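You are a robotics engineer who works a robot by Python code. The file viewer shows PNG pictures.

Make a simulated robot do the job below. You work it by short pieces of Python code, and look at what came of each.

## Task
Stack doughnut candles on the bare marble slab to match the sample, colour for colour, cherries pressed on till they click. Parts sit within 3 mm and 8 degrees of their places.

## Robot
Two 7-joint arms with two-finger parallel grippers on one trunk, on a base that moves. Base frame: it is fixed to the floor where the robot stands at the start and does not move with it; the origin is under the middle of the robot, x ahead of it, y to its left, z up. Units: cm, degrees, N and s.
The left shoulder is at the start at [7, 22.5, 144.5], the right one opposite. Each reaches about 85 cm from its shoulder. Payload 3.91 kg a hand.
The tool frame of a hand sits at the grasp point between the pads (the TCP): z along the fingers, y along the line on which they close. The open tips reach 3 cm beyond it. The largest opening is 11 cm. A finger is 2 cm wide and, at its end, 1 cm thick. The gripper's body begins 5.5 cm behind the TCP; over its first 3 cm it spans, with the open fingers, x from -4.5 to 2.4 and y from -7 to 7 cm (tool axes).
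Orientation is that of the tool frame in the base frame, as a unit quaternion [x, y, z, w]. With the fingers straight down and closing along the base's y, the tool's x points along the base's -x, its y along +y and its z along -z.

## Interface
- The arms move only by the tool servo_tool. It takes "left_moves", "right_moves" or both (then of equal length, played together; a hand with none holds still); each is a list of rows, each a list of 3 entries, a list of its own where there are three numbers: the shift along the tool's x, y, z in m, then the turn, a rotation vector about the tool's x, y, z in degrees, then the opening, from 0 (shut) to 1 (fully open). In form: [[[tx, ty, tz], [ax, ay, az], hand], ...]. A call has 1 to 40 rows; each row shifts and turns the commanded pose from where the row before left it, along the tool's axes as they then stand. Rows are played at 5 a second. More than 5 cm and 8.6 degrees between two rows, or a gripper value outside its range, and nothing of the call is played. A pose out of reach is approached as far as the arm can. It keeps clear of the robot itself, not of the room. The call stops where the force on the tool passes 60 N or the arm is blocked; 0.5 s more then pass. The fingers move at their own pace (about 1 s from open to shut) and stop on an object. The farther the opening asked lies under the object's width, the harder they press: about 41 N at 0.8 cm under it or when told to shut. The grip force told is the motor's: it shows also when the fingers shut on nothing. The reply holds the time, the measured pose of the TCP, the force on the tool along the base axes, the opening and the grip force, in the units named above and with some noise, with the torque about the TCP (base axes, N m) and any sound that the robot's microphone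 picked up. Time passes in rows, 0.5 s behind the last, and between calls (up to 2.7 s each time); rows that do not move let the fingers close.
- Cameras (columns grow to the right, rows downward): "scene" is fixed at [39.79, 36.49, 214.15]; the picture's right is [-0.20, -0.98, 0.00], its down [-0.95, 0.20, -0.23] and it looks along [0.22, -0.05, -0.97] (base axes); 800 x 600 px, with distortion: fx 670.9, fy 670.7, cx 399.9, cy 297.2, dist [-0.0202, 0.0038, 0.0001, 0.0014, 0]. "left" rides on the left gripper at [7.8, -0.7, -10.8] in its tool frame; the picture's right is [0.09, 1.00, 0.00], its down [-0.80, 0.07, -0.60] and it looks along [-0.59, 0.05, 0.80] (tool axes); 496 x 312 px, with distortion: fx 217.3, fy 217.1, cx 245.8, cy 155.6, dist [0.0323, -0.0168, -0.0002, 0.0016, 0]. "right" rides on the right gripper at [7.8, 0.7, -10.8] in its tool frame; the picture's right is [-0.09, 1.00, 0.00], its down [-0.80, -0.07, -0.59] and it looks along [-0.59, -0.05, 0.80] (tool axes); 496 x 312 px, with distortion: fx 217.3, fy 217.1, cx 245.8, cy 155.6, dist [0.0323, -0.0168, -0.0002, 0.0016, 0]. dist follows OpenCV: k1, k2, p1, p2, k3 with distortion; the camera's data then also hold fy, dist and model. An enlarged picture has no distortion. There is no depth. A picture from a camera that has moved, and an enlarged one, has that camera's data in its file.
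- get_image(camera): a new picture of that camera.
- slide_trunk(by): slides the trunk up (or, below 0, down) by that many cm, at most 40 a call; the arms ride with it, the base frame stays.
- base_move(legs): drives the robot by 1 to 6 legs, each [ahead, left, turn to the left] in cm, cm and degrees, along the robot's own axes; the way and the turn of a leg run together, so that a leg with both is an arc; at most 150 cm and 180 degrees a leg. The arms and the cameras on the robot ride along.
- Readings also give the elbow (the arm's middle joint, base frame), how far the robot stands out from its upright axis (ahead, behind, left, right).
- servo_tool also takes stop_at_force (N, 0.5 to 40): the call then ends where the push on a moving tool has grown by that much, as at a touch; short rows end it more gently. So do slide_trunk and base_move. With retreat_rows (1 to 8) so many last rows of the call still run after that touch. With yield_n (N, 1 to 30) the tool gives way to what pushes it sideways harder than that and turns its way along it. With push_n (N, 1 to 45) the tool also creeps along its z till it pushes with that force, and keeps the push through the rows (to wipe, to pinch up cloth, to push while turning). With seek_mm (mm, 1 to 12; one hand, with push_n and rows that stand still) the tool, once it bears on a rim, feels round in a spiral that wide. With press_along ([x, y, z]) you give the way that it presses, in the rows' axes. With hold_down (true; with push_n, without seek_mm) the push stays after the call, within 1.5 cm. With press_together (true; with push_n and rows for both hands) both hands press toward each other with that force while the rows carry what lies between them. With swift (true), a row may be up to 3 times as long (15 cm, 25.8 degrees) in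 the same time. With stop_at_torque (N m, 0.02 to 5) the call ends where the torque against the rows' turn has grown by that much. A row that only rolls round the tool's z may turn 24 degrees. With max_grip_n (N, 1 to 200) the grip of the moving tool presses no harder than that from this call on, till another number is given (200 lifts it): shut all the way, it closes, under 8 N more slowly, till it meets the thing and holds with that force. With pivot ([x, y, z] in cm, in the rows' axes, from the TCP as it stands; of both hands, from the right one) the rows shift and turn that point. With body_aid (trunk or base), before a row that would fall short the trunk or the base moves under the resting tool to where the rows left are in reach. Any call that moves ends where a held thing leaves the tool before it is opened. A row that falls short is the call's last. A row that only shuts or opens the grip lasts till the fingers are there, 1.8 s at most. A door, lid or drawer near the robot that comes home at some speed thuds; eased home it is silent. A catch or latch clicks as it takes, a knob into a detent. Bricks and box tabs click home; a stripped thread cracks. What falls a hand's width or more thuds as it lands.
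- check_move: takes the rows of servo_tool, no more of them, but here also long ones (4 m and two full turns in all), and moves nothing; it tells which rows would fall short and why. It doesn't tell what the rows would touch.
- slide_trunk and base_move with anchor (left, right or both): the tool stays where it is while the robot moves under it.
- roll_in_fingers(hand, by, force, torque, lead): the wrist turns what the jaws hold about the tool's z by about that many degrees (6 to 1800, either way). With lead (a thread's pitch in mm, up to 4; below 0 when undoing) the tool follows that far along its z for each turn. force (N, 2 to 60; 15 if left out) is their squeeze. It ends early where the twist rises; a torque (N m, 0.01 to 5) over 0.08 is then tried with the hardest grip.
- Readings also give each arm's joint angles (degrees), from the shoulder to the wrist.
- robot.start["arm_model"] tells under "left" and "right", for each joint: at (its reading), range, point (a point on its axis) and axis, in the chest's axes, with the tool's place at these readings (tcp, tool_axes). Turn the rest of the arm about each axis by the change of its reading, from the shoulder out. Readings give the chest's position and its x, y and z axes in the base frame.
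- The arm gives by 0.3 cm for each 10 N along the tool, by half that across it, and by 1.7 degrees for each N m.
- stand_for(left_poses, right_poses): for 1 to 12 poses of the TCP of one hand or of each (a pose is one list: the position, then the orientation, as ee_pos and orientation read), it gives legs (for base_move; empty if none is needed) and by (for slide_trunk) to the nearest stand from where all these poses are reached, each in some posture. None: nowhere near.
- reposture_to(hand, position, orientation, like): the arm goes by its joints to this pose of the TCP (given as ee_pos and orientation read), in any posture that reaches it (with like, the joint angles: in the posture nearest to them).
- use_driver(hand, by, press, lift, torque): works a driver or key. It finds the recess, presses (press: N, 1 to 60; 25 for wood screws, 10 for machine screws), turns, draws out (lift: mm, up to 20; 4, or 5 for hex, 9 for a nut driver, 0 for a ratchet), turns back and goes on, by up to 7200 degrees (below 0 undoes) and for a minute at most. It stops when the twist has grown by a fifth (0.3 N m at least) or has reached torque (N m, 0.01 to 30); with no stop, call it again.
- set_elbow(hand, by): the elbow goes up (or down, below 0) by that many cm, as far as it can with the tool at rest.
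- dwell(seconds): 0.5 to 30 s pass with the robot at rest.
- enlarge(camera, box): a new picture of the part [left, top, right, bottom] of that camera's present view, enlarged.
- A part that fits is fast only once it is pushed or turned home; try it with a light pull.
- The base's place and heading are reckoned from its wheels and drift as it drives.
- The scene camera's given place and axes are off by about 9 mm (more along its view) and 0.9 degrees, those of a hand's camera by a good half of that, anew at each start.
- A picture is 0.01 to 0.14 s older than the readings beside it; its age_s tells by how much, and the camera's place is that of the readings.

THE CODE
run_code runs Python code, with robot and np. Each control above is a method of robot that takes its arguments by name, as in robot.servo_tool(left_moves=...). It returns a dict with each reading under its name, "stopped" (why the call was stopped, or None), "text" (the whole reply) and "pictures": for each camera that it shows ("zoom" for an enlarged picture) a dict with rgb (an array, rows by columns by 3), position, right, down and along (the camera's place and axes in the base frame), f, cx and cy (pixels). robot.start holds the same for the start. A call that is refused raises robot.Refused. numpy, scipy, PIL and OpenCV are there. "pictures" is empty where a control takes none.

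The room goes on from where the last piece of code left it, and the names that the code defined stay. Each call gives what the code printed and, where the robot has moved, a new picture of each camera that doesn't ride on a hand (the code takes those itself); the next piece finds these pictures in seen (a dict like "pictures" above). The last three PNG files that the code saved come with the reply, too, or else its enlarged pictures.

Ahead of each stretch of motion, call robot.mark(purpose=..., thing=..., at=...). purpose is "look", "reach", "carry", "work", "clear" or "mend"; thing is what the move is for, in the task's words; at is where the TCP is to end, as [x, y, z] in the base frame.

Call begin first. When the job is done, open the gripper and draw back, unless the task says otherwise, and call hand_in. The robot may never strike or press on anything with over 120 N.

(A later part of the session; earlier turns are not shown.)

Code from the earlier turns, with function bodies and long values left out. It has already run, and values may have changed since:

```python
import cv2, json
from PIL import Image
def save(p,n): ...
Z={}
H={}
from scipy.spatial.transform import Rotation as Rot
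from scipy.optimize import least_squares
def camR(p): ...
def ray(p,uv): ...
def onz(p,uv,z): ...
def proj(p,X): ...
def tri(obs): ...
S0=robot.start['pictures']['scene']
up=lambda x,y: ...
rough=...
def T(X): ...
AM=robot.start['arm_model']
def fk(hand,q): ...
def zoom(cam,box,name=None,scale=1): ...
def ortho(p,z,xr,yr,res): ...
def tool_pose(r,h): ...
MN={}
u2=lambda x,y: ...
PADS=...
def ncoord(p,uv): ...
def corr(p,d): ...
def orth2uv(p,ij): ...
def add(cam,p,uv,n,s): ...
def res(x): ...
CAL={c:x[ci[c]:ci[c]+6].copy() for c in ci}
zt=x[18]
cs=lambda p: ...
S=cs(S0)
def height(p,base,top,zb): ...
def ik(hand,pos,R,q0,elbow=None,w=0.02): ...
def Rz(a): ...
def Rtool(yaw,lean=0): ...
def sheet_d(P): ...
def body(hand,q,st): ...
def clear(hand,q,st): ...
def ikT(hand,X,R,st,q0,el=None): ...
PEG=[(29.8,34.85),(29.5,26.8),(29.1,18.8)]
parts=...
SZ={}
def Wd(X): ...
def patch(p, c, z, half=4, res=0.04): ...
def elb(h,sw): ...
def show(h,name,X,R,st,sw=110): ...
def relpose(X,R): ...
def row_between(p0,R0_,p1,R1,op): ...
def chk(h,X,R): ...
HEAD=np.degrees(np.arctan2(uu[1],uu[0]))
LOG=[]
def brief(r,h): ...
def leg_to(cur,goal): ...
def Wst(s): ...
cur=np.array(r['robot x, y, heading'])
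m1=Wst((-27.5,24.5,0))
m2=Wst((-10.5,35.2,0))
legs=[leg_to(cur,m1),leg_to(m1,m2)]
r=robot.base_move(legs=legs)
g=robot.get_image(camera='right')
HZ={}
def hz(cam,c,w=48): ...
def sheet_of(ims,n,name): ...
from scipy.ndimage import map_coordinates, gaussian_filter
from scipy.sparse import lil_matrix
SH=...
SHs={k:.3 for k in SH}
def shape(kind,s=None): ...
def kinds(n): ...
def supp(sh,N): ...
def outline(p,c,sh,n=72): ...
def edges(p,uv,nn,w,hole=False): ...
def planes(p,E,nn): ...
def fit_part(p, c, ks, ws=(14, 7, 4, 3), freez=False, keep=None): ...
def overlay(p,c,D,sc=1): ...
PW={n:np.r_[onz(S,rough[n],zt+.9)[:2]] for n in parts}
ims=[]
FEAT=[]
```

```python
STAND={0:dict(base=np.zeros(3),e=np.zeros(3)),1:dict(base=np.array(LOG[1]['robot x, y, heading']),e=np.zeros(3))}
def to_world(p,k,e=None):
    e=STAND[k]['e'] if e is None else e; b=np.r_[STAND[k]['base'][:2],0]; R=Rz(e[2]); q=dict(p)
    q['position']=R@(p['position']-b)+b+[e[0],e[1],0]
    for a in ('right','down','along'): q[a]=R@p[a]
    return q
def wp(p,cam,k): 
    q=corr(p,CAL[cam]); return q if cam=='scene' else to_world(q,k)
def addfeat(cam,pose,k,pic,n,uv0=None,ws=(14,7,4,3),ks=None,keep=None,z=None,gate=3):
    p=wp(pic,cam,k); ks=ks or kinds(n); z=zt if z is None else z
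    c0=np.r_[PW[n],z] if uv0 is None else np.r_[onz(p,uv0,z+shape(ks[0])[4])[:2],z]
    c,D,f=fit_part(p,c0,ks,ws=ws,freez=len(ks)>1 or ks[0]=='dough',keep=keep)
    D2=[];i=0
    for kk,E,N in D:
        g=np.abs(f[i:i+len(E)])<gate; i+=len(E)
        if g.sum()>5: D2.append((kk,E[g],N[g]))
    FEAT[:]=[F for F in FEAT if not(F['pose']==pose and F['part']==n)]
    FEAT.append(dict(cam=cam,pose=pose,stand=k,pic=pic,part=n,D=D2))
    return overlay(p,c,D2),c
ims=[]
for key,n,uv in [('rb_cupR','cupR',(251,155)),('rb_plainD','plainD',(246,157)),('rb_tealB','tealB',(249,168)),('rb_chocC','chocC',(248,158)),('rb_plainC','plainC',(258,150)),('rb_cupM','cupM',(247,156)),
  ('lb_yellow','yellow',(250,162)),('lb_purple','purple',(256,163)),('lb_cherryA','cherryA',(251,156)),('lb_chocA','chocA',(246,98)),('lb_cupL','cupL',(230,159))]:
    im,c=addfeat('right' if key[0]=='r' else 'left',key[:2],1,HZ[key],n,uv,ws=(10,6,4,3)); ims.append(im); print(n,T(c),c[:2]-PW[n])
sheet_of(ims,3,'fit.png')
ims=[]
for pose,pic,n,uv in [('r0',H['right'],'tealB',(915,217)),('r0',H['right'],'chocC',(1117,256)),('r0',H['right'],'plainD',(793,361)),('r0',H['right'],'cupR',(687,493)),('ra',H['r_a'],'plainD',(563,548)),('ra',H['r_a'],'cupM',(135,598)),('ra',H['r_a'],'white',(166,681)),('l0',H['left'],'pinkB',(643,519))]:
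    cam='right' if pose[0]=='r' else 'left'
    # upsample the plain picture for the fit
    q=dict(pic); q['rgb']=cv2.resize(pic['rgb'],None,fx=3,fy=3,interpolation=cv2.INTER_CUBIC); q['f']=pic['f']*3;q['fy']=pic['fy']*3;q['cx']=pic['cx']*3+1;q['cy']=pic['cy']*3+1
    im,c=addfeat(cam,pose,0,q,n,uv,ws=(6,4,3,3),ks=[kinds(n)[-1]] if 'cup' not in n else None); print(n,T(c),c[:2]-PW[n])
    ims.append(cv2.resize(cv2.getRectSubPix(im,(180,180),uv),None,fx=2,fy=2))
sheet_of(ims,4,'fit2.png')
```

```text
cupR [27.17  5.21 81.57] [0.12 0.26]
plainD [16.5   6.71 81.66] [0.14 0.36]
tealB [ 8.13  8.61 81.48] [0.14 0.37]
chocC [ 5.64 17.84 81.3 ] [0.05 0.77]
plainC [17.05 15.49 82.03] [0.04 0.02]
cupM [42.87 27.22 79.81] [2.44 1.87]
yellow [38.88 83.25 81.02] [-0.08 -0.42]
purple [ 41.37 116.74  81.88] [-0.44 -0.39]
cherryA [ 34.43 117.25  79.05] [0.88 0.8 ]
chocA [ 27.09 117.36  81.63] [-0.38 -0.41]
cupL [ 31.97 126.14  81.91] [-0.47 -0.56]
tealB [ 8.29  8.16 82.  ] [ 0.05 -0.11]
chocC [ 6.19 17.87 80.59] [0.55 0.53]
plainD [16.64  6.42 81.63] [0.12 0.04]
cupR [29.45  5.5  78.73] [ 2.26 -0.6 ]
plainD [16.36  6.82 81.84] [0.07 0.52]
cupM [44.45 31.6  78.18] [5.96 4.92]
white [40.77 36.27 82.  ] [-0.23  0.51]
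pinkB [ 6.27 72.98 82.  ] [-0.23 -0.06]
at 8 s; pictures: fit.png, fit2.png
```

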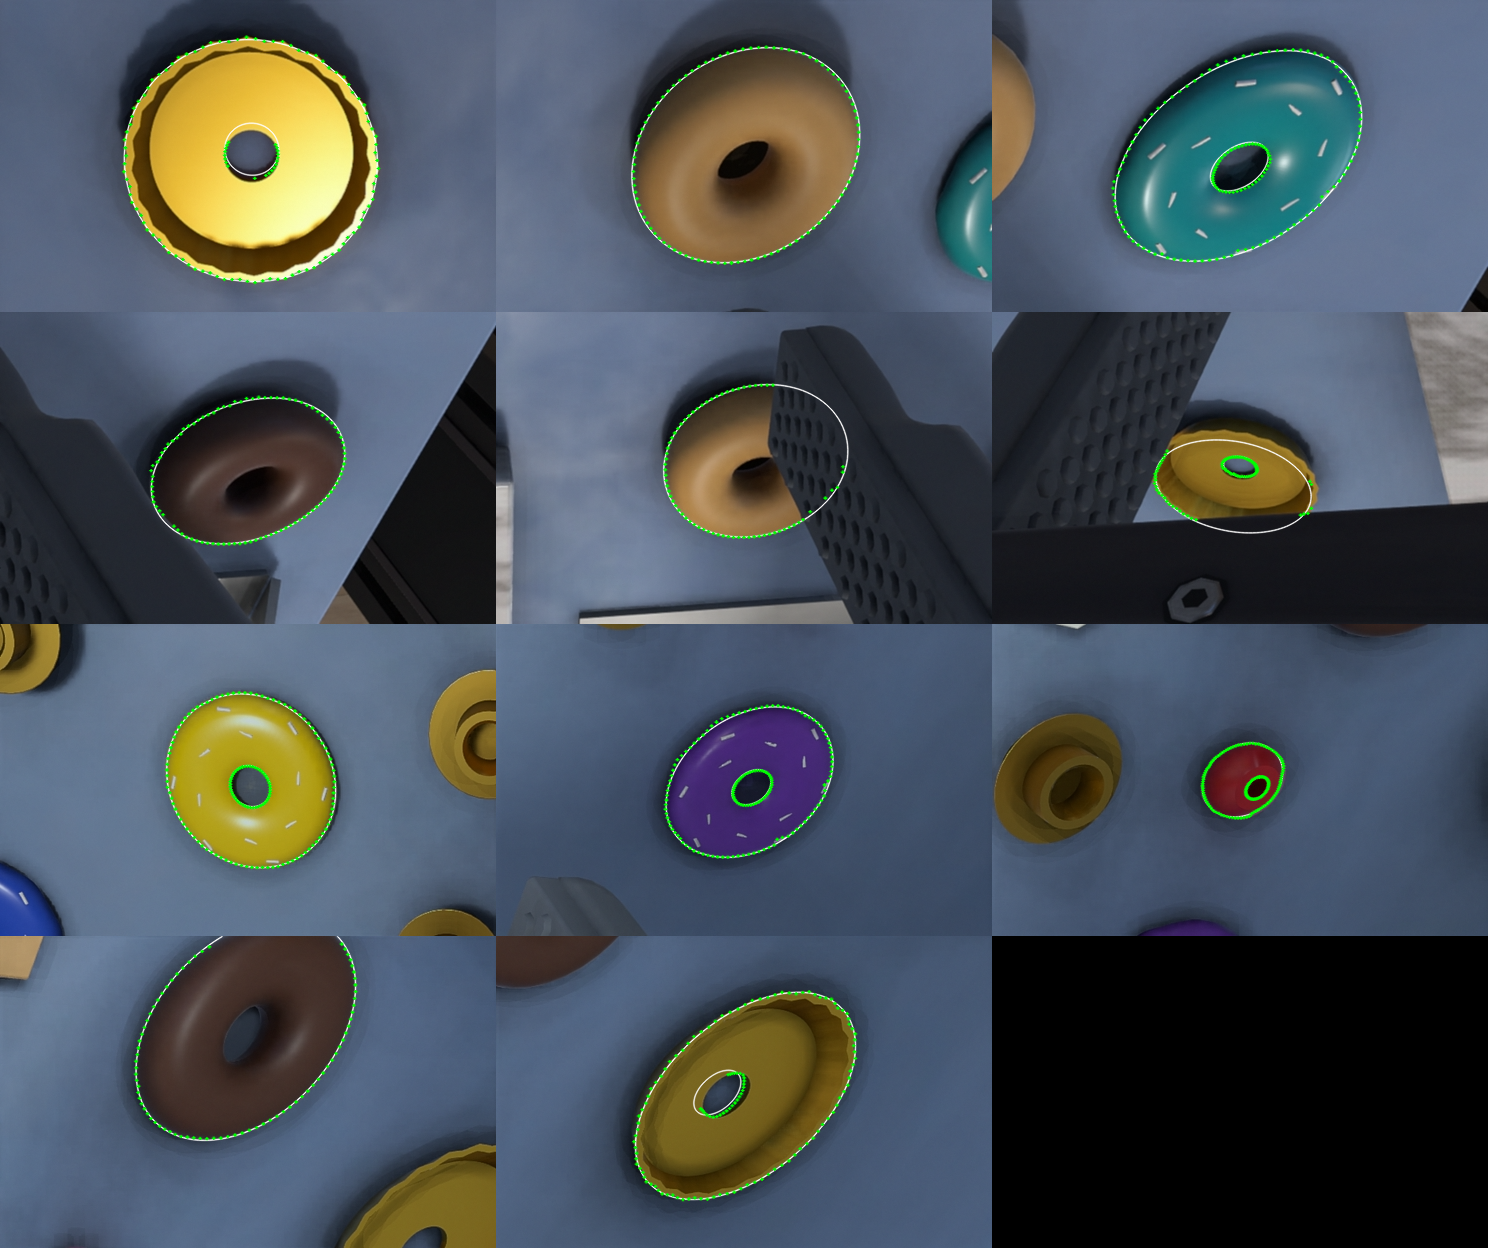

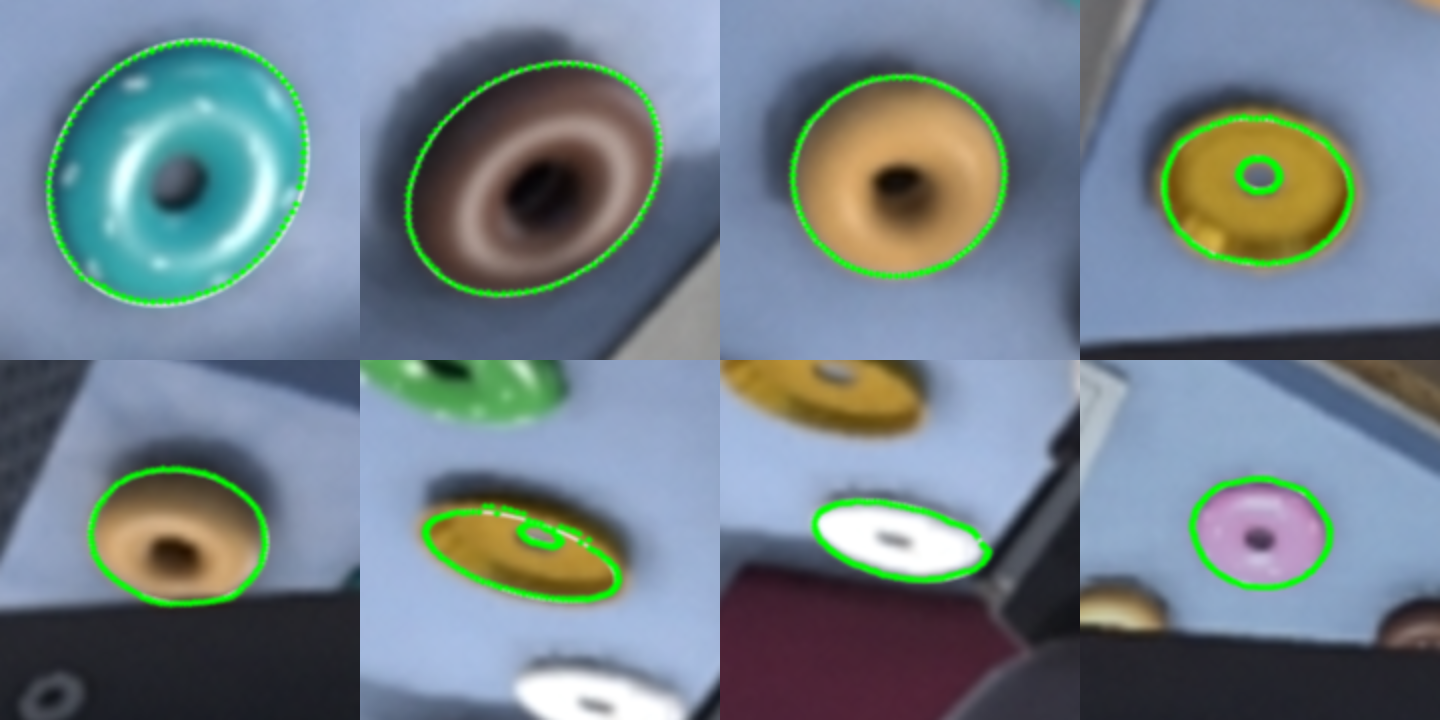

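```python
SH['c_h']=.85;SH['ch_h']=.15;SH['k_a']=1.1
def up3(pic):
    q=dict(pic); q['rgb']=cv2.resize(pic['rgb'],None,fx=3,fy=3,interpolation=cv2.INTER_CUBIC); q['f']=pic['f']*3;q['fy']=pic['fy']*3;q['cx']=pic['cx']*3+1;q['cy']=pic['cy']*3+1; return q
ims=[]
for n in ('cupL','cupM','cupR'): addfeat('scene','S',0,SZ[n],n,None,ws=(6,4,3))
for key,n,uv,ks in [('rb_cupR','cupR',(251,155),None),('rb_cupM','cupM',(247,156),['chole']),('lb_cupL','cupL',(230,159),None)]:
    im,c=addfeat('right' if key[0]=='r' else 'left',key[:2],1,HZ[key],n,uv,ws=(8,6,4,3),ks=ks); ims.append(im); print(n,T(c))
addfeat('right','r0',0,up3(H['right']),'cupR',(687,493),ws=(6,4,3),ks=['chole']);addfeat('right','ra',0,up3(H['r_a']),'cupM',(135,598),ws=(4,3),ks=['chole'])
sheet_of(ims,3,'fit.png')
# point observations: cam,pose,stand,pic,uv,name,sigma_px
PTS=[]; P3={}; ZT={}   # ZT: name -> height rule
def addpt(cam,pose,k,pic,uv,n,s=1.): PTS.append(dict(cam=cam,pose=pose,stand=k,n=ncoord(pic,uv),name=n,s=s/pic['f']))
for n,a,b in [('f1',(83,268),(91,290)),('f2',(261,150),(266,175)),('f3',(463,373),(467,400))]:
    addpt('scene','S',0,S0,orth2uv(S0,a),n,1.);addpt('left','l0',0,H['left'],orth2uv(H['left'],b),n,.8); P3[n]=np.r_[onz(S,orth2uv(S0,a),0)]
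for i,(w,b) in enumerate([((166.5,123.5),(118,218)),((486,193),(397,312)),((763.5,323),(678,407))]):
    addpt('scene','S',0,Z['pegs'],w,f'wick{i}',.7); addpt('scene','S',0,Z['pegs'],b,f'base{i}',1.5)
addpt('right','rb',1,HZ['rb_slab'],(254,182),'base2',2.5)
addpt('scene','S',0,Z['slab'],(702,310),'slabFR',1.5); addpt('scene','S',0,Z['slab'],(643,514),'slabNR',1.5)
addpt('right','rb',1,HZ['rb_slab'],(118,101),'slabFR',1.5); addpt('right','rb',1,HZ['rb_slab'],(376,91),'slabNR',1.5)
addpt('scene','S',0,Z['rf3'],(166,331),'rtip',10)
G=dict(zt=zt,hs=1.2,w0=8.25,w1=10.7,pw=.95)
PG=[Wd([*p,0])[:2] for p in PEG]
for n,uv in (('slabFR',(702,310)),('slabNR',(643,514))): P3[n]=onz(cs(Z['slab']),uv,zt+1.2)
MP={h:np.array([7.8,.7 if h=='right' else -.7,-10.86]) for h in ('left','right')}
for h in MP:
    Rs=[tool_pose(rr,h)[1].T@camR(H[k]) for k,rr in ((('left',robot.start),('left_b',LOG[1])) if h=='left' else (('right',robot.start),('r_a',LOG[0]),('right_b',LOG[1])))]
    print(h,Rot.from_matrix(np.array(Rs)).mean().as_euler('ZYZ',degrees=True))
```

```text
cupR [27.27  5.5  81.06]
cupM [41.54 24.57 82.  ]
cupL [ 31.97 126.13  82.25]
left [174.9   36.5  -89.95]
right [-175.06   36.45  -89.79]
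at 8 s; pictures: fit.png
```

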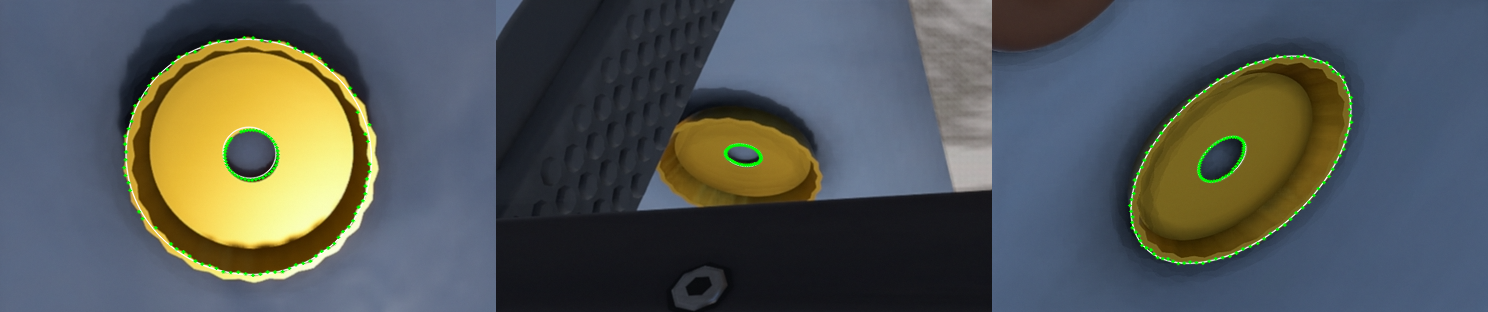

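```python
def edges(p,uv,nn,w,kind=None):
    im=p.setdefault('_f',None)
    if im is None: im=p['_f']=gaussian_filter(p['rgb'].astype(np.float32),(0.6,0.6,0))
    s=np.arange(-w-5,w+5.01,.5); P=uv[:,None]+nn[:,None]*s[None,:,None]
    ok=(P[...,0].min(1)>0)&(P[...,1].min(1)>0)&(P[...,0].max(1)<im.shape[1]-1)&(P[...,1].max(1)<im.shape[0]-1)
    V=np.stack([map_coordinates(im[...,k],[P[...,1],P[...,0]],order=1,mode='nearest') for k in range(3)],-1)
    if kind=='cup': F=np.clip((V[...,:1]-V[...,2:])/(V[...,:1]+V[...,2:]+20),-.1,.25)*2
    else:
        Lg=np.log(V+12); lum=Lg.mean(-1,keepdims=True); F=np.concatenate([Lg-lum,.25*lum],-1)
    k=5; cum=np.cumsum(np.pad(F,((0,0),(1,0),(0,0))),1); idx=np.arange(10,len(s)-10)
    sc=np.linalg.norm((cum[:,idx]-cum[:,idx-k])-(cum[:,idx+k+1]-cum[:,idx+1]),axis=-1)/k
    j=idx[(sc*(1-.3*(s[idx]/w)**2)).argmax(1)]; out=np.zeros(len(uv)); st_=sc.max(1)
    for i in range(len(uv)):
        seg=V[i,j[i]-5:j[i]+6]; a=seg[:2].mean(0);b=seg[-2:].mean(0); d=b-a
        f=np.clip((seg-a)@d/(d@d+1e-6),0,1); out[i]=s[j[i]]+2.75-.5*f.sum()
    return uv+nn*out[:,None],ok&(st_>.06)
def fit_part(p,c,ks,ws=(14,7,4,3),freez=False,keep=None):
    c=np.array(c,float); R=camR(p); dist=np.linalg.norm(c-p['position']); px=dist/p['f']
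    for w in ws:
        D=[]
        for k in ks:
            uv,nn=outline(p,c,shape(k),48 if 'hole' in k else 120)
            ww=min(w,max(3,int(shape(k)[0]/px*.6))) if 'hole' in k else max(w,int(.12/px) if k=='cup' else 0)
            E,ok=edges(p,uv,nn,ww,k)
            if keep is not None: ok&=keep(E)
            if ok.sum()>2: D.append((k,E[ok],planes(p,E[ok],nn[ok])))
        def f(x):
            cc=np.r_[x[:2],x[2] if freez else c[2]]
            return np.concatenate([(supp(shape(k),N@R.T)+N@R.T@(cc-p['position']))/px for k,E,N in D])
        s=least_squares(f,c if freez else c[:2],loss='cauchy',f_scale=max(1.,w/4,.04/px if 'cup' in ks else 0)); c[:len(s.x)]=s.x
    return c,D,s.fun
im,c=addfeat('right','rb',1,HZ['rb_cupR'],'cupR',(251,155),ws=(8,6,4,4),gate=5); print(T(c)); Image.fromarray(im).save('fit.png')
for h,sg in (('left',1),('right',-1)): MN[h]=(MP[h],Rot.from_euler('ZYZ',[sg*174.92,36.47,-90],degrees=True).as_matrix())
POSE={}
tR,RR=tool_pose(robot.start,'right')
def rv(d): return cv2.Rodrigues(np.radians(np.asarray(d,float)))[0]
PICP={}
for F in FEAT: PICP[F['pose']]=F['pic']
def BA(verbose=True,free=None):
    global zt
    for F in FEAT: PICP.setdefault(F['pose'],F['pic'])
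    poses={F['pose']:(F['cam'],F['stand']) for F in FEAT+PTS}
    B={};pri={}
    for c in CAL: B['cal'+c]=CAL[c];pri['cal'+c]=(np.zeros(6),np.full(6,1.1 if c=='scene' else .7))
    for k in STAND:
        if k: B[f'st{k}']=STAND[k]['e'];pri[f'st{k}']=(STAND[k].get('e0',np.zeros(3)),np.array([1.5,1.5,1.]))
    for k,(c,_) in poses.items():
        if c!='scene': B['po'+k]=POSE.get(k,np.zeros(6));pri['po'+k]=(np.zeros(6),np.array([.04]*3+[.025]*3))
    B['G']=np.array(list(G.values()));B['SH']=np.array(list(SH.values()));pri['SH']=(SH0,np.array(list(SHs.values())))
    for n in {F['part'] for F in FEAT}: B['p'+n]=PW[n]
    for i in range(3): B[f'pg{i}']=PG[i]
    for n in P3: B['x'+n]=P3[n][:2]
    keys=list(B);off=np.cumsum([0]+[len(B[k]) for k in keys]);sl={k:slice(off[i],off[i+1]) for i,k in enumerate(keys)}
    x0=np.concatenate([B[k] for k in keys])
    nomR={k:(lambda u:u[0]@u[2])(np.linalg.svd(camR(PICP[k]))) for k in poses}
    def campose(x,k):
        c,st_=poses[k]; d=x[sl['cal'+c]]
        if c!='scene': d=d+x[sl['po'+k]]
        R=nomR[k];t=PICP[k]['position']+R@d[3:];R=R@rv(d[:3])
        if st_:
            e=x[sl[f'st{st_}']];b=np.r_[STAND[st_]['base'][:2],0];Q=rv([0,0,e[2]]);t=Q@(t-b)+b+[e[0],e[1],0];R=Q@R
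        return t,R
    def deps(k): c,st_=poses[k]; return ['cal'+c]+(['po'+k] if c!='scene' else [])+([f'st{st_}'] if st_ else [])
    def res(x,sp=None):
        out=[];g=dict(zip(G,x[sl['G']]));s=dict(zip(SH,x[sl['SH']]));cp={k:campose(x,k) for k in poses}
        def put(r,dp,tag=None):
            out.append(r)
            if sp is not None: sp.append((len(r),dp,tag))
        for k,(m,sg) in pri.items(): put((x[sl[k]]-m)/sg,[k],'prior '+k)
        for F in FEAT:
            t,R=cp[F['pose']];c=np.r_[x[sl['p'+F['part']]],g['zt']];px=np.linalg.norm(c-t)/F['pic']['f']
            for k,E,N in F['D']:
                Nw=N@R.T;sg=np.hypot(px*(.5 if 'dist' not in F['pic'] else 1.5),{'cup':.03,'icing':.03,'cherry':.02}.get(k,.008))*np.sqrt(max(len(N)/10,1))
                put((supp(shape(k,s),Nw)+Nw@(c-t))/sg,deps(F['pose'])+['G','SH','p'+F['part']],F['pose']+' '+F['part']+' '+k)
        for o in PTS:
            t,R=cp[o['pose']];n=o['name'];dp=['G']
            if n[:4] in('wick','base'): i=int(n[4]);X=np.r_[x[sl[f'pg{i}']],g['zt']+g['hs']+(0 if n[0]=='b' else g['w1'] if i==1 else g['w0'])];dp+=[f'pg{i}']
            elif n=='rtip': X=tR+RR@np.array([0,6.2,2.85])
            else: X=np.r_[x[sl['x'+n]],0 if n[0]=='f' else g['zt']+g['hs']];dp+=['x'+n]
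            cc=(X-t)@R;put((cc[:2]/cc[2]-o['n'])/o['s'],deps(o['pose'])+dp,o['pose']+' '+n)
        for h,n,s_,w in PADN:
            d=x[sl['cal'+h]];cc=(np.array([g['pw']*s_[0],s_[1]*w/2,3])-MN[h][0]-MN[h][1]@d[3:])@(MN[h][1]@rv(d[:3]))
            put((cc[:2]/cc[2]-n)/.002,['cal'+h,'G'],'pad '+h)
        return np.concatenate(out)
    sp=[];r0=res(x0,sp);M=lil_matrix((len(r0),len(x0)),dtype=int);i=0
    for n,dp,_ in sp:
        for k in dp: M[i:i+n,sl[k]]=1
        i+=n
    from scipy.optimize._numdiff import approx_derivative, group_columns
    M=M.tocsc();grp=group_columns(M);x=x0.copy()
    for it in range(6):
        r=res(x);J=approx_derivative(res,x,method='2-point',abs_step=1e-5,f0=r,sparsity=(M,grp)).toarray()
        w=1/np.sqrt(1+(r/(2.5 if it>1 else 20))**2);Jw=J*w[:,None];Hh=Jw.T@Jw+1e-4*np.eye(len(x));dx=-np.linalg.solve(Hh,Jw.T@(r*w));x+=dx
        if it>2 and np.abs(dx).max()<2e-3: break
    sd=np.sqrt(np.diag(np.linalg.inv(Hh)));r=res(x)
    for c in CAL: CAL[c]=x[sl['cal'+c]].copy()
    for k in STAND:
        if k: STAND[k]['e']=x[sl[f'st{k}']].copy()
    for k in poses:
        if 'po'+k in sl: POSE[k]=x[sl['po'+k]].copy()
    G.update(zip(list(G),map(float,x[sl['G']])));SH.update(zip(list(SH),map(float,x[sl['SH']])));zt=G['zt']
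    for n in PW:
        if 'p'+n in sl: PW[n]=x[sl['p'+n]].copy()
    for i in range(3): PG[i]=x[sl[f'pg{i}']].copy()
    for n in P3: P3[n][:2]=x[sl['x'+n]]
    if verbose:
        for k in keys:
            if k[:3]=='cal' or k[:2] in('st','pg') or k=='G': print(k,x[sl[k]],'+-',sd[sl[k]])
        print({k:round(v,2) for k,v in SH.items()}); i=0;bad=[]
        for n,dp,tag in sp:
            e=np.sqrt((r[i:i+n]**2).sum()/min(n,10));i+=n
            if e>1.5: bad.append(f'{tag}:{e:.1f}')
        print('bad',bad)
SH0=np.array(list(SH.values()))
PADN=[(h,ncoord(p,uv),s_,w) for h,p,uv,s_,w in PADS]
import time;t0=time.time();BA();print(time.time()-t0)
```

```text
[27.16  5.17 81.96]
calscene [-1.17  0.49  0.32 -0.04  1.96  2.93] +- [0.09 0.06 0.09 0.15 0.19 0.1 ]
calleft [ 0.26  0.   -0.54  0.08  0.24  1.27] +- [0.11 0.09 0.06 0.03 0.03 0.04]
calright [ 0.28 -0.05 -0.28  0.21 -0.03 -0.82] +- [0.07 0.06 0.06 0.03 0.03 0.04]
st1 [-0.11 -0.08 -0.06] +- [0.06 0.06 0.08]
G [81.96  1.86  7.88 10.29  0.95] +- [0.05 0.06 0.08 0.12 0.01]
pg0 [74.06  6.65] +- [0.06 0.07]
pg1 [69.88 -0.14] +- [0.06 0.07]
pg2 [65.69 -6.94] +- [0.05 0.06]
{'d_R': 2.0, 'd_a': 0.59, 'd_b': 0.89, 'i_R': 1.67, 'i_a': 1.1, 'i_b': 0.85, 'i_h': 0.08, 'i_bd': 0.1, 'ih_r': 0.65, 'ih_h': 0.51, 'c_r': 2.98, 'c_h': 0.87, 'ch_r': 0.64, 'ch_h': 0.13, 'k_a': 1.09, 'k_b': 1.11, 'k_h': 0.78, 'kh_r': 0.33, 'kh_h': 1.72}
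bad ['rb chocC dough:2.2']
1.2160193920135498
at 8 s; pictures: fit.png
```

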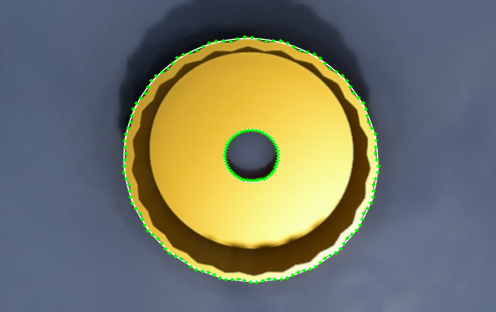

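```python
SH['d_h']=1.0;SHs['d_h']=.3;SHs['d_b']=.3;SH0=np.r_[SH0,1.0]
def shape(kind,s=None):
    s=s or SH
    return {'dough':(s['d_R'],s['d_a'],s['d_b'],s['d_b'],s['d_h']),'icing':(s['i_R'],s['i_a'],s['i_b'],s['i_bd'],s['i_h']),'ihole':(s['ih_r'],0,0,0,s['ih_h']),
      'cup':(s['c_r'],0,0,0,s['c_h']),'chole':(s['ch_r'],0,0,0,s['ch_h']),'cherry':(0,s['k_a'],s['k_b'],s['k_b'],s['k_h']),'khole':(s['kh_r'],0,0,0,s['kh_h'])}[kind]
FEAT[:]=[F for F in FEAT if not(F['part']=='chocC' and F['pose']!='S') ]
BA()
p=wp(HZ['rb_slab'],'right',1)
print(height(p,(247,64),(247,96),zt)); print(T(onz(p,(247,96),zt+G['hs'])))
a=cv2.resize(HZ['rb_slab']['rgb'],None,fx=2,fy=2,interpolation=cv2.INTER_CUBIC);Image.fromarray(np.clip(a*1.4,0,255).astype(np.uint8)).save('s.png')
ims=[]
for key,n in (('rb_plainD','plainD'),('rb_chocC','chocC'),('lb_chocA','chocA'),('rb_tealB','tealB')):
    p=wp(HZ[key],'right' if key[0]=='r' else 'left',1); ims.append(overlay(p,np.r_[PW[n],zt],[(k,[],0) for k in kinds(n)],1))
sheet_of(ims,2,'fit.png')
```

```text
calscene [-1.2   0.43  0.28  0.09  1.94  2.91] +- [0.09 0.06 0.1  0.16 0.19 0.1 ]
calleft [ 0.31  0.03 -0.53  0.07  0.26  1.26] +- [0.12 0.09 0.06 0.03 0.03 0.04]
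calright [ 0.32 -0.05 -0.3   0.21 -0.02 -0.81] +- [0.09 0.07 0.08 0.03 0.03 0.04]
st1 [-0.15 -0.09 -0.03] +- [0.07 0.06 0.08]
G [81.91  1.89  7.9  10.31  0.95] +- [0.05 0.06 0.08 0.12 0.01]
pg0 [74.03  6.66] +- [0.06 0.07]
pg1 [69.85 -0.13] +- [0.06 0.07]
pg2 [65.67 -6.93] +- [0.05 0.06]
{'d_R': 1.97, 'd_a': 0.61, 'd_b': 0.94, 'i_R': 1.68, 'i_a': 1.1, 'i_b': 0.84, 'i_h': 0.12, 'i_bd': 0.1, 'ih_r': 0.65, 'ih_h': 0.55, 'c_r': 2.98, 'c_h': 0.9, 'ch_r': 0.64, 'ch_h': 0.16, 'k_a': 1.09, 'k_b': 1.11, 'k_h': 0.82, 'kh_r': 0.33, 'kh_h': 1.75, 'd_h': 0.93}
bad []
(array([28.58, 14.62, 81.91]), np.float64(1.716458109670853))
[28.51 14.47 83.81]
at 8 s; pictures: s.png, fit.png
```

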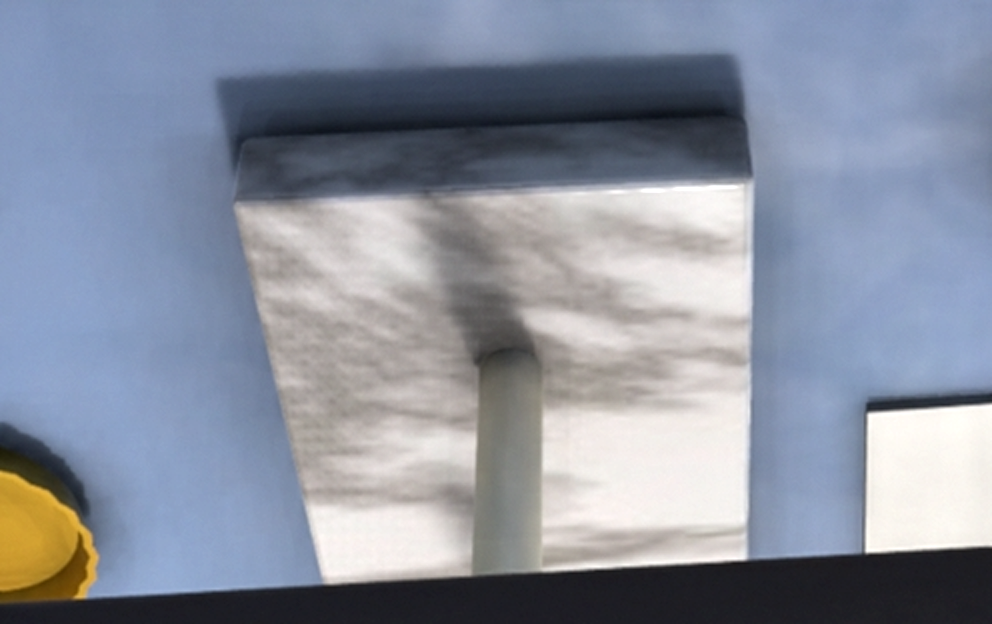

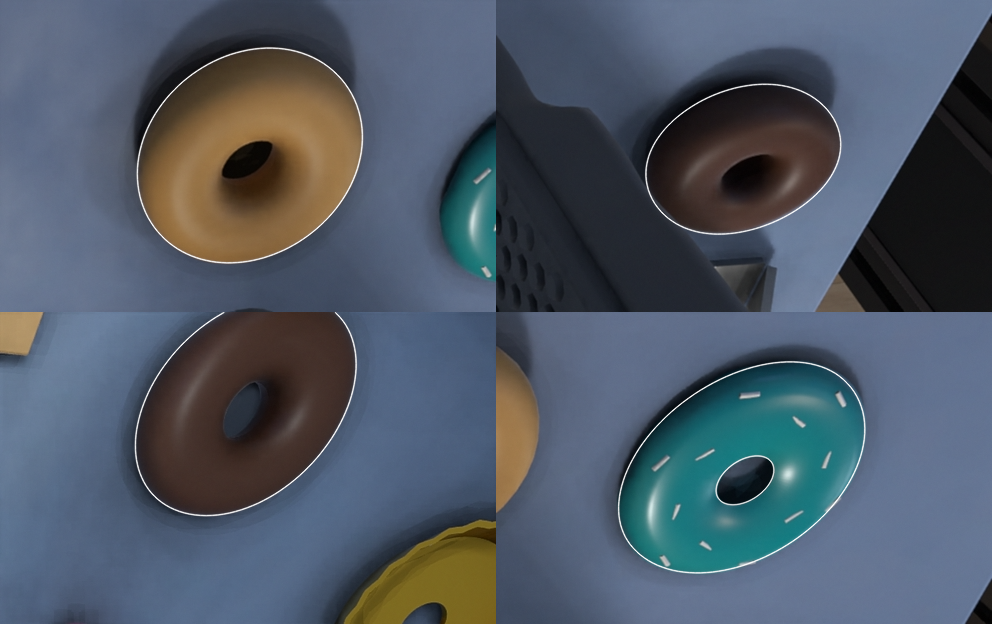

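```python
S=cs(S0); sm=cs(Z['sample'])
print('sheet bottom',T(onz(cs(Z['sheet']),(34,383),zt+.2)),T(onz(cs(Z['sheet']),(628,561),zt+.2)))
for z in (107,108,109,110): print(' top',T(onz(cs(Z['sheet']),(68,47),z)),T(onz(cs(Z['sheet']),(786,256),z)))
print('box',height(sm,(33,427),(21,331),zt)); 
print([T(onz(sm,a,zt+9)) for a in ((21,331),(104,90),(762,273),(689,524))])
print('box foot right',T(onz(cs(Z['c']),(69,78),zt)), T(onz(wp(Z['r3'],'right',0),u2(248,72),zt)))
print('stack tops',[T(onz(sm,a,zt+9+1.8+h)) for a,h in (((193,115),7.9),((409,142),10.3),((619,237),7.9))])
print({n:T(np.r_[PW[n],0])[:2].round(1).tolist() for n in PW}); print([T(np.r_[p,0]) for p in PG]); print(POSE)
d_=cs(Z['d']);print('rack candle',height(d_,(467,405),(461,363),zt+1.2),height(d_,(718,480),(722,440),zt+1.2))
print('blade',[T(onz(d_,(303,373),z)) for z in (88,90,92)],T(onz(d_,(283,487),zt+2.5)))
a_=cs(Z['a']);print('blue',height(S,(122,193),(98,176),zt),'yel',height(S,(149,201),(129,184),zt))
HLb=wp(H['left_b'],'left',1); X,e=tri([(HLb,up(1062,104)),(a_,(416,320))]);print('blade top',T(X),e)
print('walls',T(onz(HLb,up(1365,452),zt)), T(onz(wp(HZ['rb_cornerF'],'right',1),(146,171),zt)))
```

```text
sheet bottom [ 2.69 64.51 82.11] [ 2.85 22.56 82.11]
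 top [ 18.2  64.8 107. ] [ 18.3   22.49 107.  ]
 top [ 17.87  64.6  108.  ] [ 17.97  22.7  108.  ]
 top [ 17.54  64.39 109.  ] [ 17.63  22.9  109.  ]
 top [ 17.21  64.19 110.  ] [ 17.3  23.1 110. ]
box (array([36.36, 68.24, 81.91]), np.float64(8.91559949638696))
[array([36.34, 68.18, 90.91]), array([47.01, 68.19, 90.91]), array([47.15, 41.44, 90.91]), array([36.31, 41.39, 90.91])]
box foot right [36.52 41.25 81.91] [46.95 41.43 81.91]
stack tops [array([ 41.91,  62.85, 100.61]), array([ 41.91,  54.86, 103.01]), array([ 41.86,  46.88, 100.61])]
{'cupL': [31.9, 125.7], 'cupM': [41.4, 24.2], 'cupR': [27.0, 4.9], 'chocA': [27.0, 116.7], 'chocB': [7.2, 81.7], 'chocC': [5.9, 17.1], 'plainA': [14.7, 69.8], 'plainB': [29.5, 45.7], 'plainC': [16.9, 15.4], 'plainD': [16.4, 6.4], 'purple': [41.2, 116.1], 'pinkA': [12.2, 98.5], 'pinkB': [6.5, 72.5], 'tealA': [11.2, 89.4], 'tealB': [8.2, 8.3], 'yellow': [38.4, 82.9], 'white': [40.9, 35.7], 'cherryA': [33.8, 115.0], 'cherryB': [13.2, 82.9], 'cherryC': [4.3, 92.8]}
[array([29.47, 34.77,  0.  ]), array([29.13, 26.8 ,  0.  ]), array([28.79, 18.83,  0.  ])]
{'rb': array([-0.01,  0.01,  0.01,  0.  , -0.01,  0.01]), 'lb': array([-0.  , -0.  , -0.02, -0.  ,  0.01, -0.02]), 'r0': array([-0.  ,  0.05, -0.01,  0.03, -0.  , -0.01]), 'ra': array([ 0.04, -0.04,  0.  , -0.  , -0.02, -0.01]), 'l0': array([-0.  , -0.01,  0.01, -0.01, -0.  ,  0.  ])}
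rack candle (array([31.46, 68.25, 83.11]), np.float64(5.939543493744679)) (array([31.35, 53.12, 83.11]), np.float64(6.134165762955774))
blade [array([28.75, 76.59, 88.  ]), array([28.02, 76.05, 90.  ]), array([27.29, 75.51, 92.  ])] [23.21 76.41 84.41]
blue (array([ 14.49, 111.44,  81.91]), np.float64(10.241859478779446)) yel (array([ 14.5 , 105.51,  81.91]), np.float64(9.879071443424081))
blade top [ 29.92 107.17  85.16] [0.03, 0.03]
walls [ 50.85 139.88  81.91] [50.85  0.05 81.91]
at 8 s; pictures: none, as the robot has not moved
```

```python
CUR=dict(stand=1,r=LOG[1],op=dict(left=1.,right=1.))
RT=Rz(HEAD)  # table axes -> world
def odo2tab(t,R=None,k=None):
    k=CUR['stand'] if k is None else k; e=STAND[k]['e'];b=np.r_[STAND[k]['base'][:2],0];Q=Rz(e[2])
    X=T(Q@(np.asarray(t,float)-b)+b+[e[0],e[1],0]); return X if R is None else (X,RT.T@Q@R)
def tab2odo(X,k=None):
    k=CUR['stand'] if k is None else k; e=STAND[k]['e'];b=np.r_[STAND[k]['base'][:2],0]
    return Rz(-e[2])@(Wd(X)-b-[e[0],e[1],0])+b
def pic_tool(p,h,k=None):
    u_=np.linalg.svd(camR(p));R=u_[0]@u_[2]@MN[h][1].T; return odo2tab(p['position']-R@MN[h][0],R,k)
def now(h):
    p=robot.get_image(camera=h)['pictures'][h]; return pic_tool(p,h)
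def PTab(n): return T(np.r_[PW[n],0])[:2]
def PegT(i): return T(np.r_[PG[i],0])[:2]
def sdbox(P,lo,hi):
    lo=np.array(lo,float);hi=np.array(hi,float);q=np.abs(P-(lo+hi)/2)-(hi-lo)/2; return np.linalg.norm(np.maximum(q,0),axis=1)+np.minimum(q.max(1),0)
def sdcyl(P,c,r,top):
    q=np.c_[np.linalg.norm(P[:,:2]-c,axis=1)-r,P[:,2]-top]; return np.linalg.norm(np.maximum(q,0),axis=1)+np.minimum(q.max(1),0)
def sheet_d(P):
    a=np.array([2.9,0,82]);e=np.array([18.1,0,108])-a;Ln=np.linalg.norm(e);e=e/Ln
    s=np.clip((P-a)@e,0,Ln);Q=a+s[:,None]*e;Q[:,1]=np.clip(P[:,1],22.6,64.6); return np.linalg.norm(P-Q,axis=1)-.2
STACK=[0,0,0]; LOOSE=set(parts)
CL=[(n,T(onz(S,uv,zt+h/2))[:2],r_,zt+h) for n,uv,r_,h in [('green',(617,202),2.8,1),('blue',(345,113),2.8,1),('hold1',(166,107),1.9,2.2),('hold2',(267,93),1.9,2.2),('hold3',(251,124),1.9,2.2),('hold4',(317,151),1.9,2.2),('hex',(219,90),4,2),('disc',(55,170),10,3),('plate',(112,233),2.9,.5),('knob',(330,214),1.2,3.5)]]+[('bluecandle',np.array([14.5,111.4]),1.3,93.5),('yelcandle',np.array([14.5,105.5]),1.2,93)]
def obst(P,skip=()):
    D={'sheet':sheet_d(P),'prop':sdbox(P,[2,22.6,80],[21.5,64.6,82.5]),'box':sdbox(P,[36.3,41.3,80],[47.1,68.2,92.7]),'wall':np.minimum(51.2-P[:,0],140-P[:,1]),
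       'rack':sdbox(P,[28.8,50,80],[34,71.2,83.3]),'candles':sdbox(P,[30.7,52.4,80],[32.1,69,89.4]),'blades':sdbox(P,[18.5,72,80],[30.2,112,85.5]),'slab':sdbox(P,[24.2,14.3,80],[34.3,39.3,83.7]),'table':sdbox(P,[0,0,70],[51,140,zt])}
    for v,h in ((46.9,100.7),(54.9,103.1),(62.85,100.7)): D[f'sample{v}']=sdcyl(P,[41.9,v],3,h)
    for i in range(3):
        top=zt+G['hs']+(G['w1'] if i==1 else G['w0']); D[f'peg{i}']=np.minimum(sdcyl(P,PegT(i),.6,top-2.5),sdcyl(P,PegT(i),.3,top))
        if STACK[i]: D[f'stack{i}']=sdcyl(P,PegT(i),3,zt+G['hs']+STACK[i])
    for n in LOOSE: D[n]=sdcyl(P,PTab(n),1.1 if 'cherry' in n else 3 if 'cup' in n else 2.8,zt+(2.2 if n[:4] in('cher','choc','plai') else 1.1))
    for n,c,r_,h in CL: D[n]=sdcyl(P,c,r_,h)
    return {k:v for k,v in D.items() if k not in skip}
def boxpts(lo,hi,d=1.):
    g=[np.linspace(a,b,max(2,int(np.ceil((b-a)/d))+1)) for a,b in zip(lo,hi)];P=np.stack(np.meshgrid(*g),-1).reshape(-1,3)
    return P[((P==np.array(lo))|(P==np.array(hi))).any(1)]
BODYP=np.vstack([boxpts([-2.4,-4.9,-13],[2.4,4.9,-5.5]),boxpts([-4.5,-2.5,-10],[-2.4,2.5,-5.5]),boxpts([6,-2.8,-14.5],[10.3,2.8,-9.6])])
FING=np.vstack([boxpts([-.95,0,1.5],[.95,1,3]),boxpts([-1,0,-3.5],[1,1.5,1.4]),boxpts([-1.4,0,-5.5],[1.4,1.7,-3.5])])
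def grip_pts(w): a=FING+[0,w/2,0]; return np.vstack([BODYP,a,a*[1,-1,1]])
def stand_tab():
    r=CUR['r']; c,R=odo2tab(r['chest position'],np.array(r['chest axes']).T); return (c[0],c[1],np.degrees(np.arctan2(R[1,0],R[0,0])),c[2])
def jac_ik(h,q,x,R,n=4):
    rg=np.array(AM[h]['range'])
    for _ in range(n):
        xx,Rr,P,A=fk(h,q);J=np.vstack([np.cross(A,xx-P).T,A.T*30]);e=np.r_[x-xx,Rot.from_matrix(R@Rr.T).as_rotvec()*30]
        q=np.clip(q+np.degrees(J.T@np.linalg.solve(J@J.T+1*np.eye(6),e)),rg[:,0],rg[:,1])
    return q,np.linalg.norm(e)
def audit(h,path,held=None,skip=(),q=None,st=None,show=True):
    st=st or stand_tab();q=np.array(CUR['r'][h+'_joint angles']) if q is None else q;Rs=Rz(st[2]);m={};em=0
    def note(k,d,i):
        if k not in m or d<m[k][0]: m[k]=(round(float(d),2),i)
    for i,(X,R,op) in enumerate(path):
        P=grip_pts(max(op*11,held[1]*2 if held else 0))@R.T+X
        for k,d in obst(P,skip).items(): note(k,d.min(),i)
        if held is not None:
            c=X+R@held[0];a=np.linspace(0,6.28,16);Pp=c+np.c_[np.cos(a),np.sin(a),0*a]*held[1]
            for k,d in obst(np.vstack([Pp,c]),skip).items():
                if k!='table' or i>1: note('part-'+k,d.min(),i)
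        q,e=jac_ik(h,q,Rs.T@(X-[st[0],st[1],st[3]]),Rs.T@R);em=max(em,e)
        p,r_,nm=body(h,q,st);g=np.array([n not in('palm','cam') for n in nm])
        for k,d in obst(p[g],skip).items(): note('arm-'+k,(d-r_[g]).min(),i)
    if show: print('  audit',len(path),'rows',sorted([(v,k) for k,v in m.items() if v[0]<3.5])[:7],'ikerr %.1f'%em,'q',q.round())
    return q
def make_path(X0,R0_,way,R1=None,op=None,vmax=4.,acc=1.2,rad=5,rot=(0,1),opw=(0,.6),vend=None):
    W=[np.array(X0,float)]+[np.array(w,float) for w in way];pts=[W[0]]
    for i in range(1,len(W)-1):
        a=W[i]-W[i-1];b=W[i+1]-W[i];la=np.linalg.norm(a);lb=np.linalg.norm(b);ri=rad[i-1] if np.ndim(rad) else rad
        A=W[i]-a/la*min(ri,la*(.5 if i>1 else .95));Bq=W[i]+b/lb*min(ri,lb*(.5 if i<len(W)-2 else .95))
        for t in np.linspace(0,1,20): pts.append((1-t)**2*A+2*t*(1-t)*W[i]+t*t*Bq)
    pts=np.array(pts+[W[-1]]);s=np.r_[0,np.cumsum(np.linalg.norm(np.diff(pts,axis=0),axis=1))];Ls=s[-1]
    R1=R0_ if R1 is None else R1;rvv=Rot.from_matrix(R1@R0_.T).as_rotvec();ang=np.degrees(np.linalg.norm(rvv))
    sm=lambda t:np.clip(t,0,1)
    if ang>1: vmax=min(vmax,8.2*Ls*(rot[1]-rot[0])/ang)
    n=1
    while True:
        k=np.arange(n);v=np.minimum(vmax,np.minimum((k+.7)*acc,(n-1-k+.6)*(vend or acc)))
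        if v.sum()>=Ls: break
        n+=1
    u=np.cumsum(v)/v.sum();out=[]
    for t in u:
        X=np.array([np.interp(t*Ls,s,pts[:,j]) for j in range(3)])
        R=Rot.from_rotvec(rvv*sm((t-rot[0])/(rot[1]-rot[0]))).as_matrix()@R0_
        out.append((X,R,op[0]+(op[1]-op[0])*sm((t-opw[0])/(opw[1]-opw[0]))))
    return out
def rows_of(X0,R0_,path):
    rows=[]
    for X,R,op in path: rows.append(row_between(X0,R0_,X,R,op));X0,R0_=X,R
    return rows
def status(h):
    r=CUR['r'];X,R=now(h);st=stand_tab();p,r_,nm=body(h,np.array(r[h+'_joint angles']),st);d=sheet_d(p)-r_
    print(f"{h} t={r['clock']} stop={r['stopped']} X",X,'axis',np.degrees(R[:2,2]),'yaw %.1f'%np.degrees(np.arctan2(-R[1,0],-R[0,0])),'w',r[h+'_width'],'gf',r[h+'_gripper_force'],'F',r[h+'_force'],'\n    j',r[h+'_joint angles'],'el',odo2tab(r[h+'_elbow']).round(1),'chest %.1f'%st[3],'sheet %.1f'%d.min(),nm[d.argmin()],{k:v for k,v in r.items() if k not in robot.start})
    return X,R
def play(h,X0,R0_,path,**kw):
    r=robot.servo_tool(**{h+'_moves':rows_of(X0,R0_,path)},**kw);LOG.append(r);CUR['r']=r;CUR['op'][h]=path[-1][2]
    X,R=status(h);print('    miss',X-path[-1][0],np.degrees(Rot.from_matrix(R@path[-1][1].T).as_rotvec()));return X,R
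def mark(pu,thing,X): robot.mark(purpose=pu,thing=thing,at=[round(float(a),2) for a in tab2odo(X)])
RR_=Rtool(90,-8);RL_=Rtool(-90,-8)
def grasp_pose(n,R,tip,hc):
    # TCP such that the tool axis passes the part's axis at height hc, with the middle of the tips 'tip' over the table
    z=R[:,2];c=np.r_[PTab(n),zt+hc];return c+z*((zt+tip-c[2])/z[2])-3*z
X0,R0_=status('right');print(stand_tab())
Xg=grasp_pose('cupR',RR_,.35,.8);print(Xg)
path=make_path(X0,R0_,[Xg+[0,0,3.5]],RR_,(1,7.6/11));audit('right',path)
audit('right',path+make_path(path[-1][0],RR_,[Xg],RR_,(7.6/11,7.6/11)));print([p[0] for p in path])
```

```text
right t=7.8 stop=None X [26.29  2.86 97.96] axis [-0.06  7.97] yaw 89.6 w 11.0 gf 0.1 F [-0.3, -0.5, -0.4] 
    j [72.5, 71.4, -110.0, 105.3, -51.3, -7.5, 29.6] el [  6.9 -15.3 140.3] chest 144.3 sheet 18.2 palm {}
(np.float64(-9.611107818956338), np.float64(35.26205133085743), np.float64(-0.41075239754868886), np.float64(144.32))
[27.01  4.59 85.24]
  audit 6 rows [((2.77, 5), 'cupR'), ((3.49, 5), 'plainD')] ikerr 0.0 q [  62.   58. -113.   90.  -39.   -7.   28.]
  audit 10 rows [((0.22, 9), 'table'), ((0.8, 8), 'cupR'), ((2.52, 9), 'plainD')] ikerr 0.0 q [  58.   53. -114.   83.  -35.   -6.   27.]
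[array([26.34,  2.98, 97.31]), array([26.46,  3.28, 95.72]), array([26.66,  3.75, 93.21]), array([26.85,  4.21, 90.78]), array([26.96,  4.49, 89.29]), array([27.01,  4.59, 88.74])]
at 8 s; pictures: none, as the robot has not moved
```

```python
NP=[0]
def look(h,X,half=3.6,k=None):
    # enlarged hand picture round table point X
    g=robot.get_image(camera=h)['pictures'][h];p=wp(g,h,CUR['stand']);Xw=Wd(X);uv=proj(p,Xw)
    dpt=(Xw-p['position'])@p['along'];w=max(42,half/dpt*p['f']*1.59)
    return hz(h,uv,w)
def newpose(h): NP[0]+=1; return f'{h[0]}{NP[0]}_'
mark('reach','paper cup for the doughnut candle',Xg)
X,R=play('right',X0,R0_,path)
pose=newpose('right');p=look('right',np.r_[PTab('cupR'),zt+.5])
im,c=addfeat('right',pose,1,p,'cupR',None,ws=(8,6,4,4),gate=5);print(T(c),PTab('cupR'));Image.fromarray(im).save('fit.png')
g=robot.get_image(camera='right')['pictures']['right'];Image.fromarray(up3(g)['rgb']).save('right.png')
```

```text
right t=10.0 stop=None X [26.9   4.53 88.75] axis [-0.05  7.94] yaw 90.1 w 7.58 gf 0.1 F [0.4, -0.2, 0.9] 
    j [61.4, 58.6, -111.4, 90.2, -39.8, -7.5, 27.1] el [ 11.1 -11.9 135.4] chest 144.2 sheet 17.7 j7 {"right joints allow a turn about the tool's z of": [160.0, -210.0]}
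    miss [-0.11 -0.06  0.02] [-0.04  0.03  0.13]
[27.05  4.9  81.94] [27.01  4.95]
at 10 s; pictures: scene, fit.png, right.png
```

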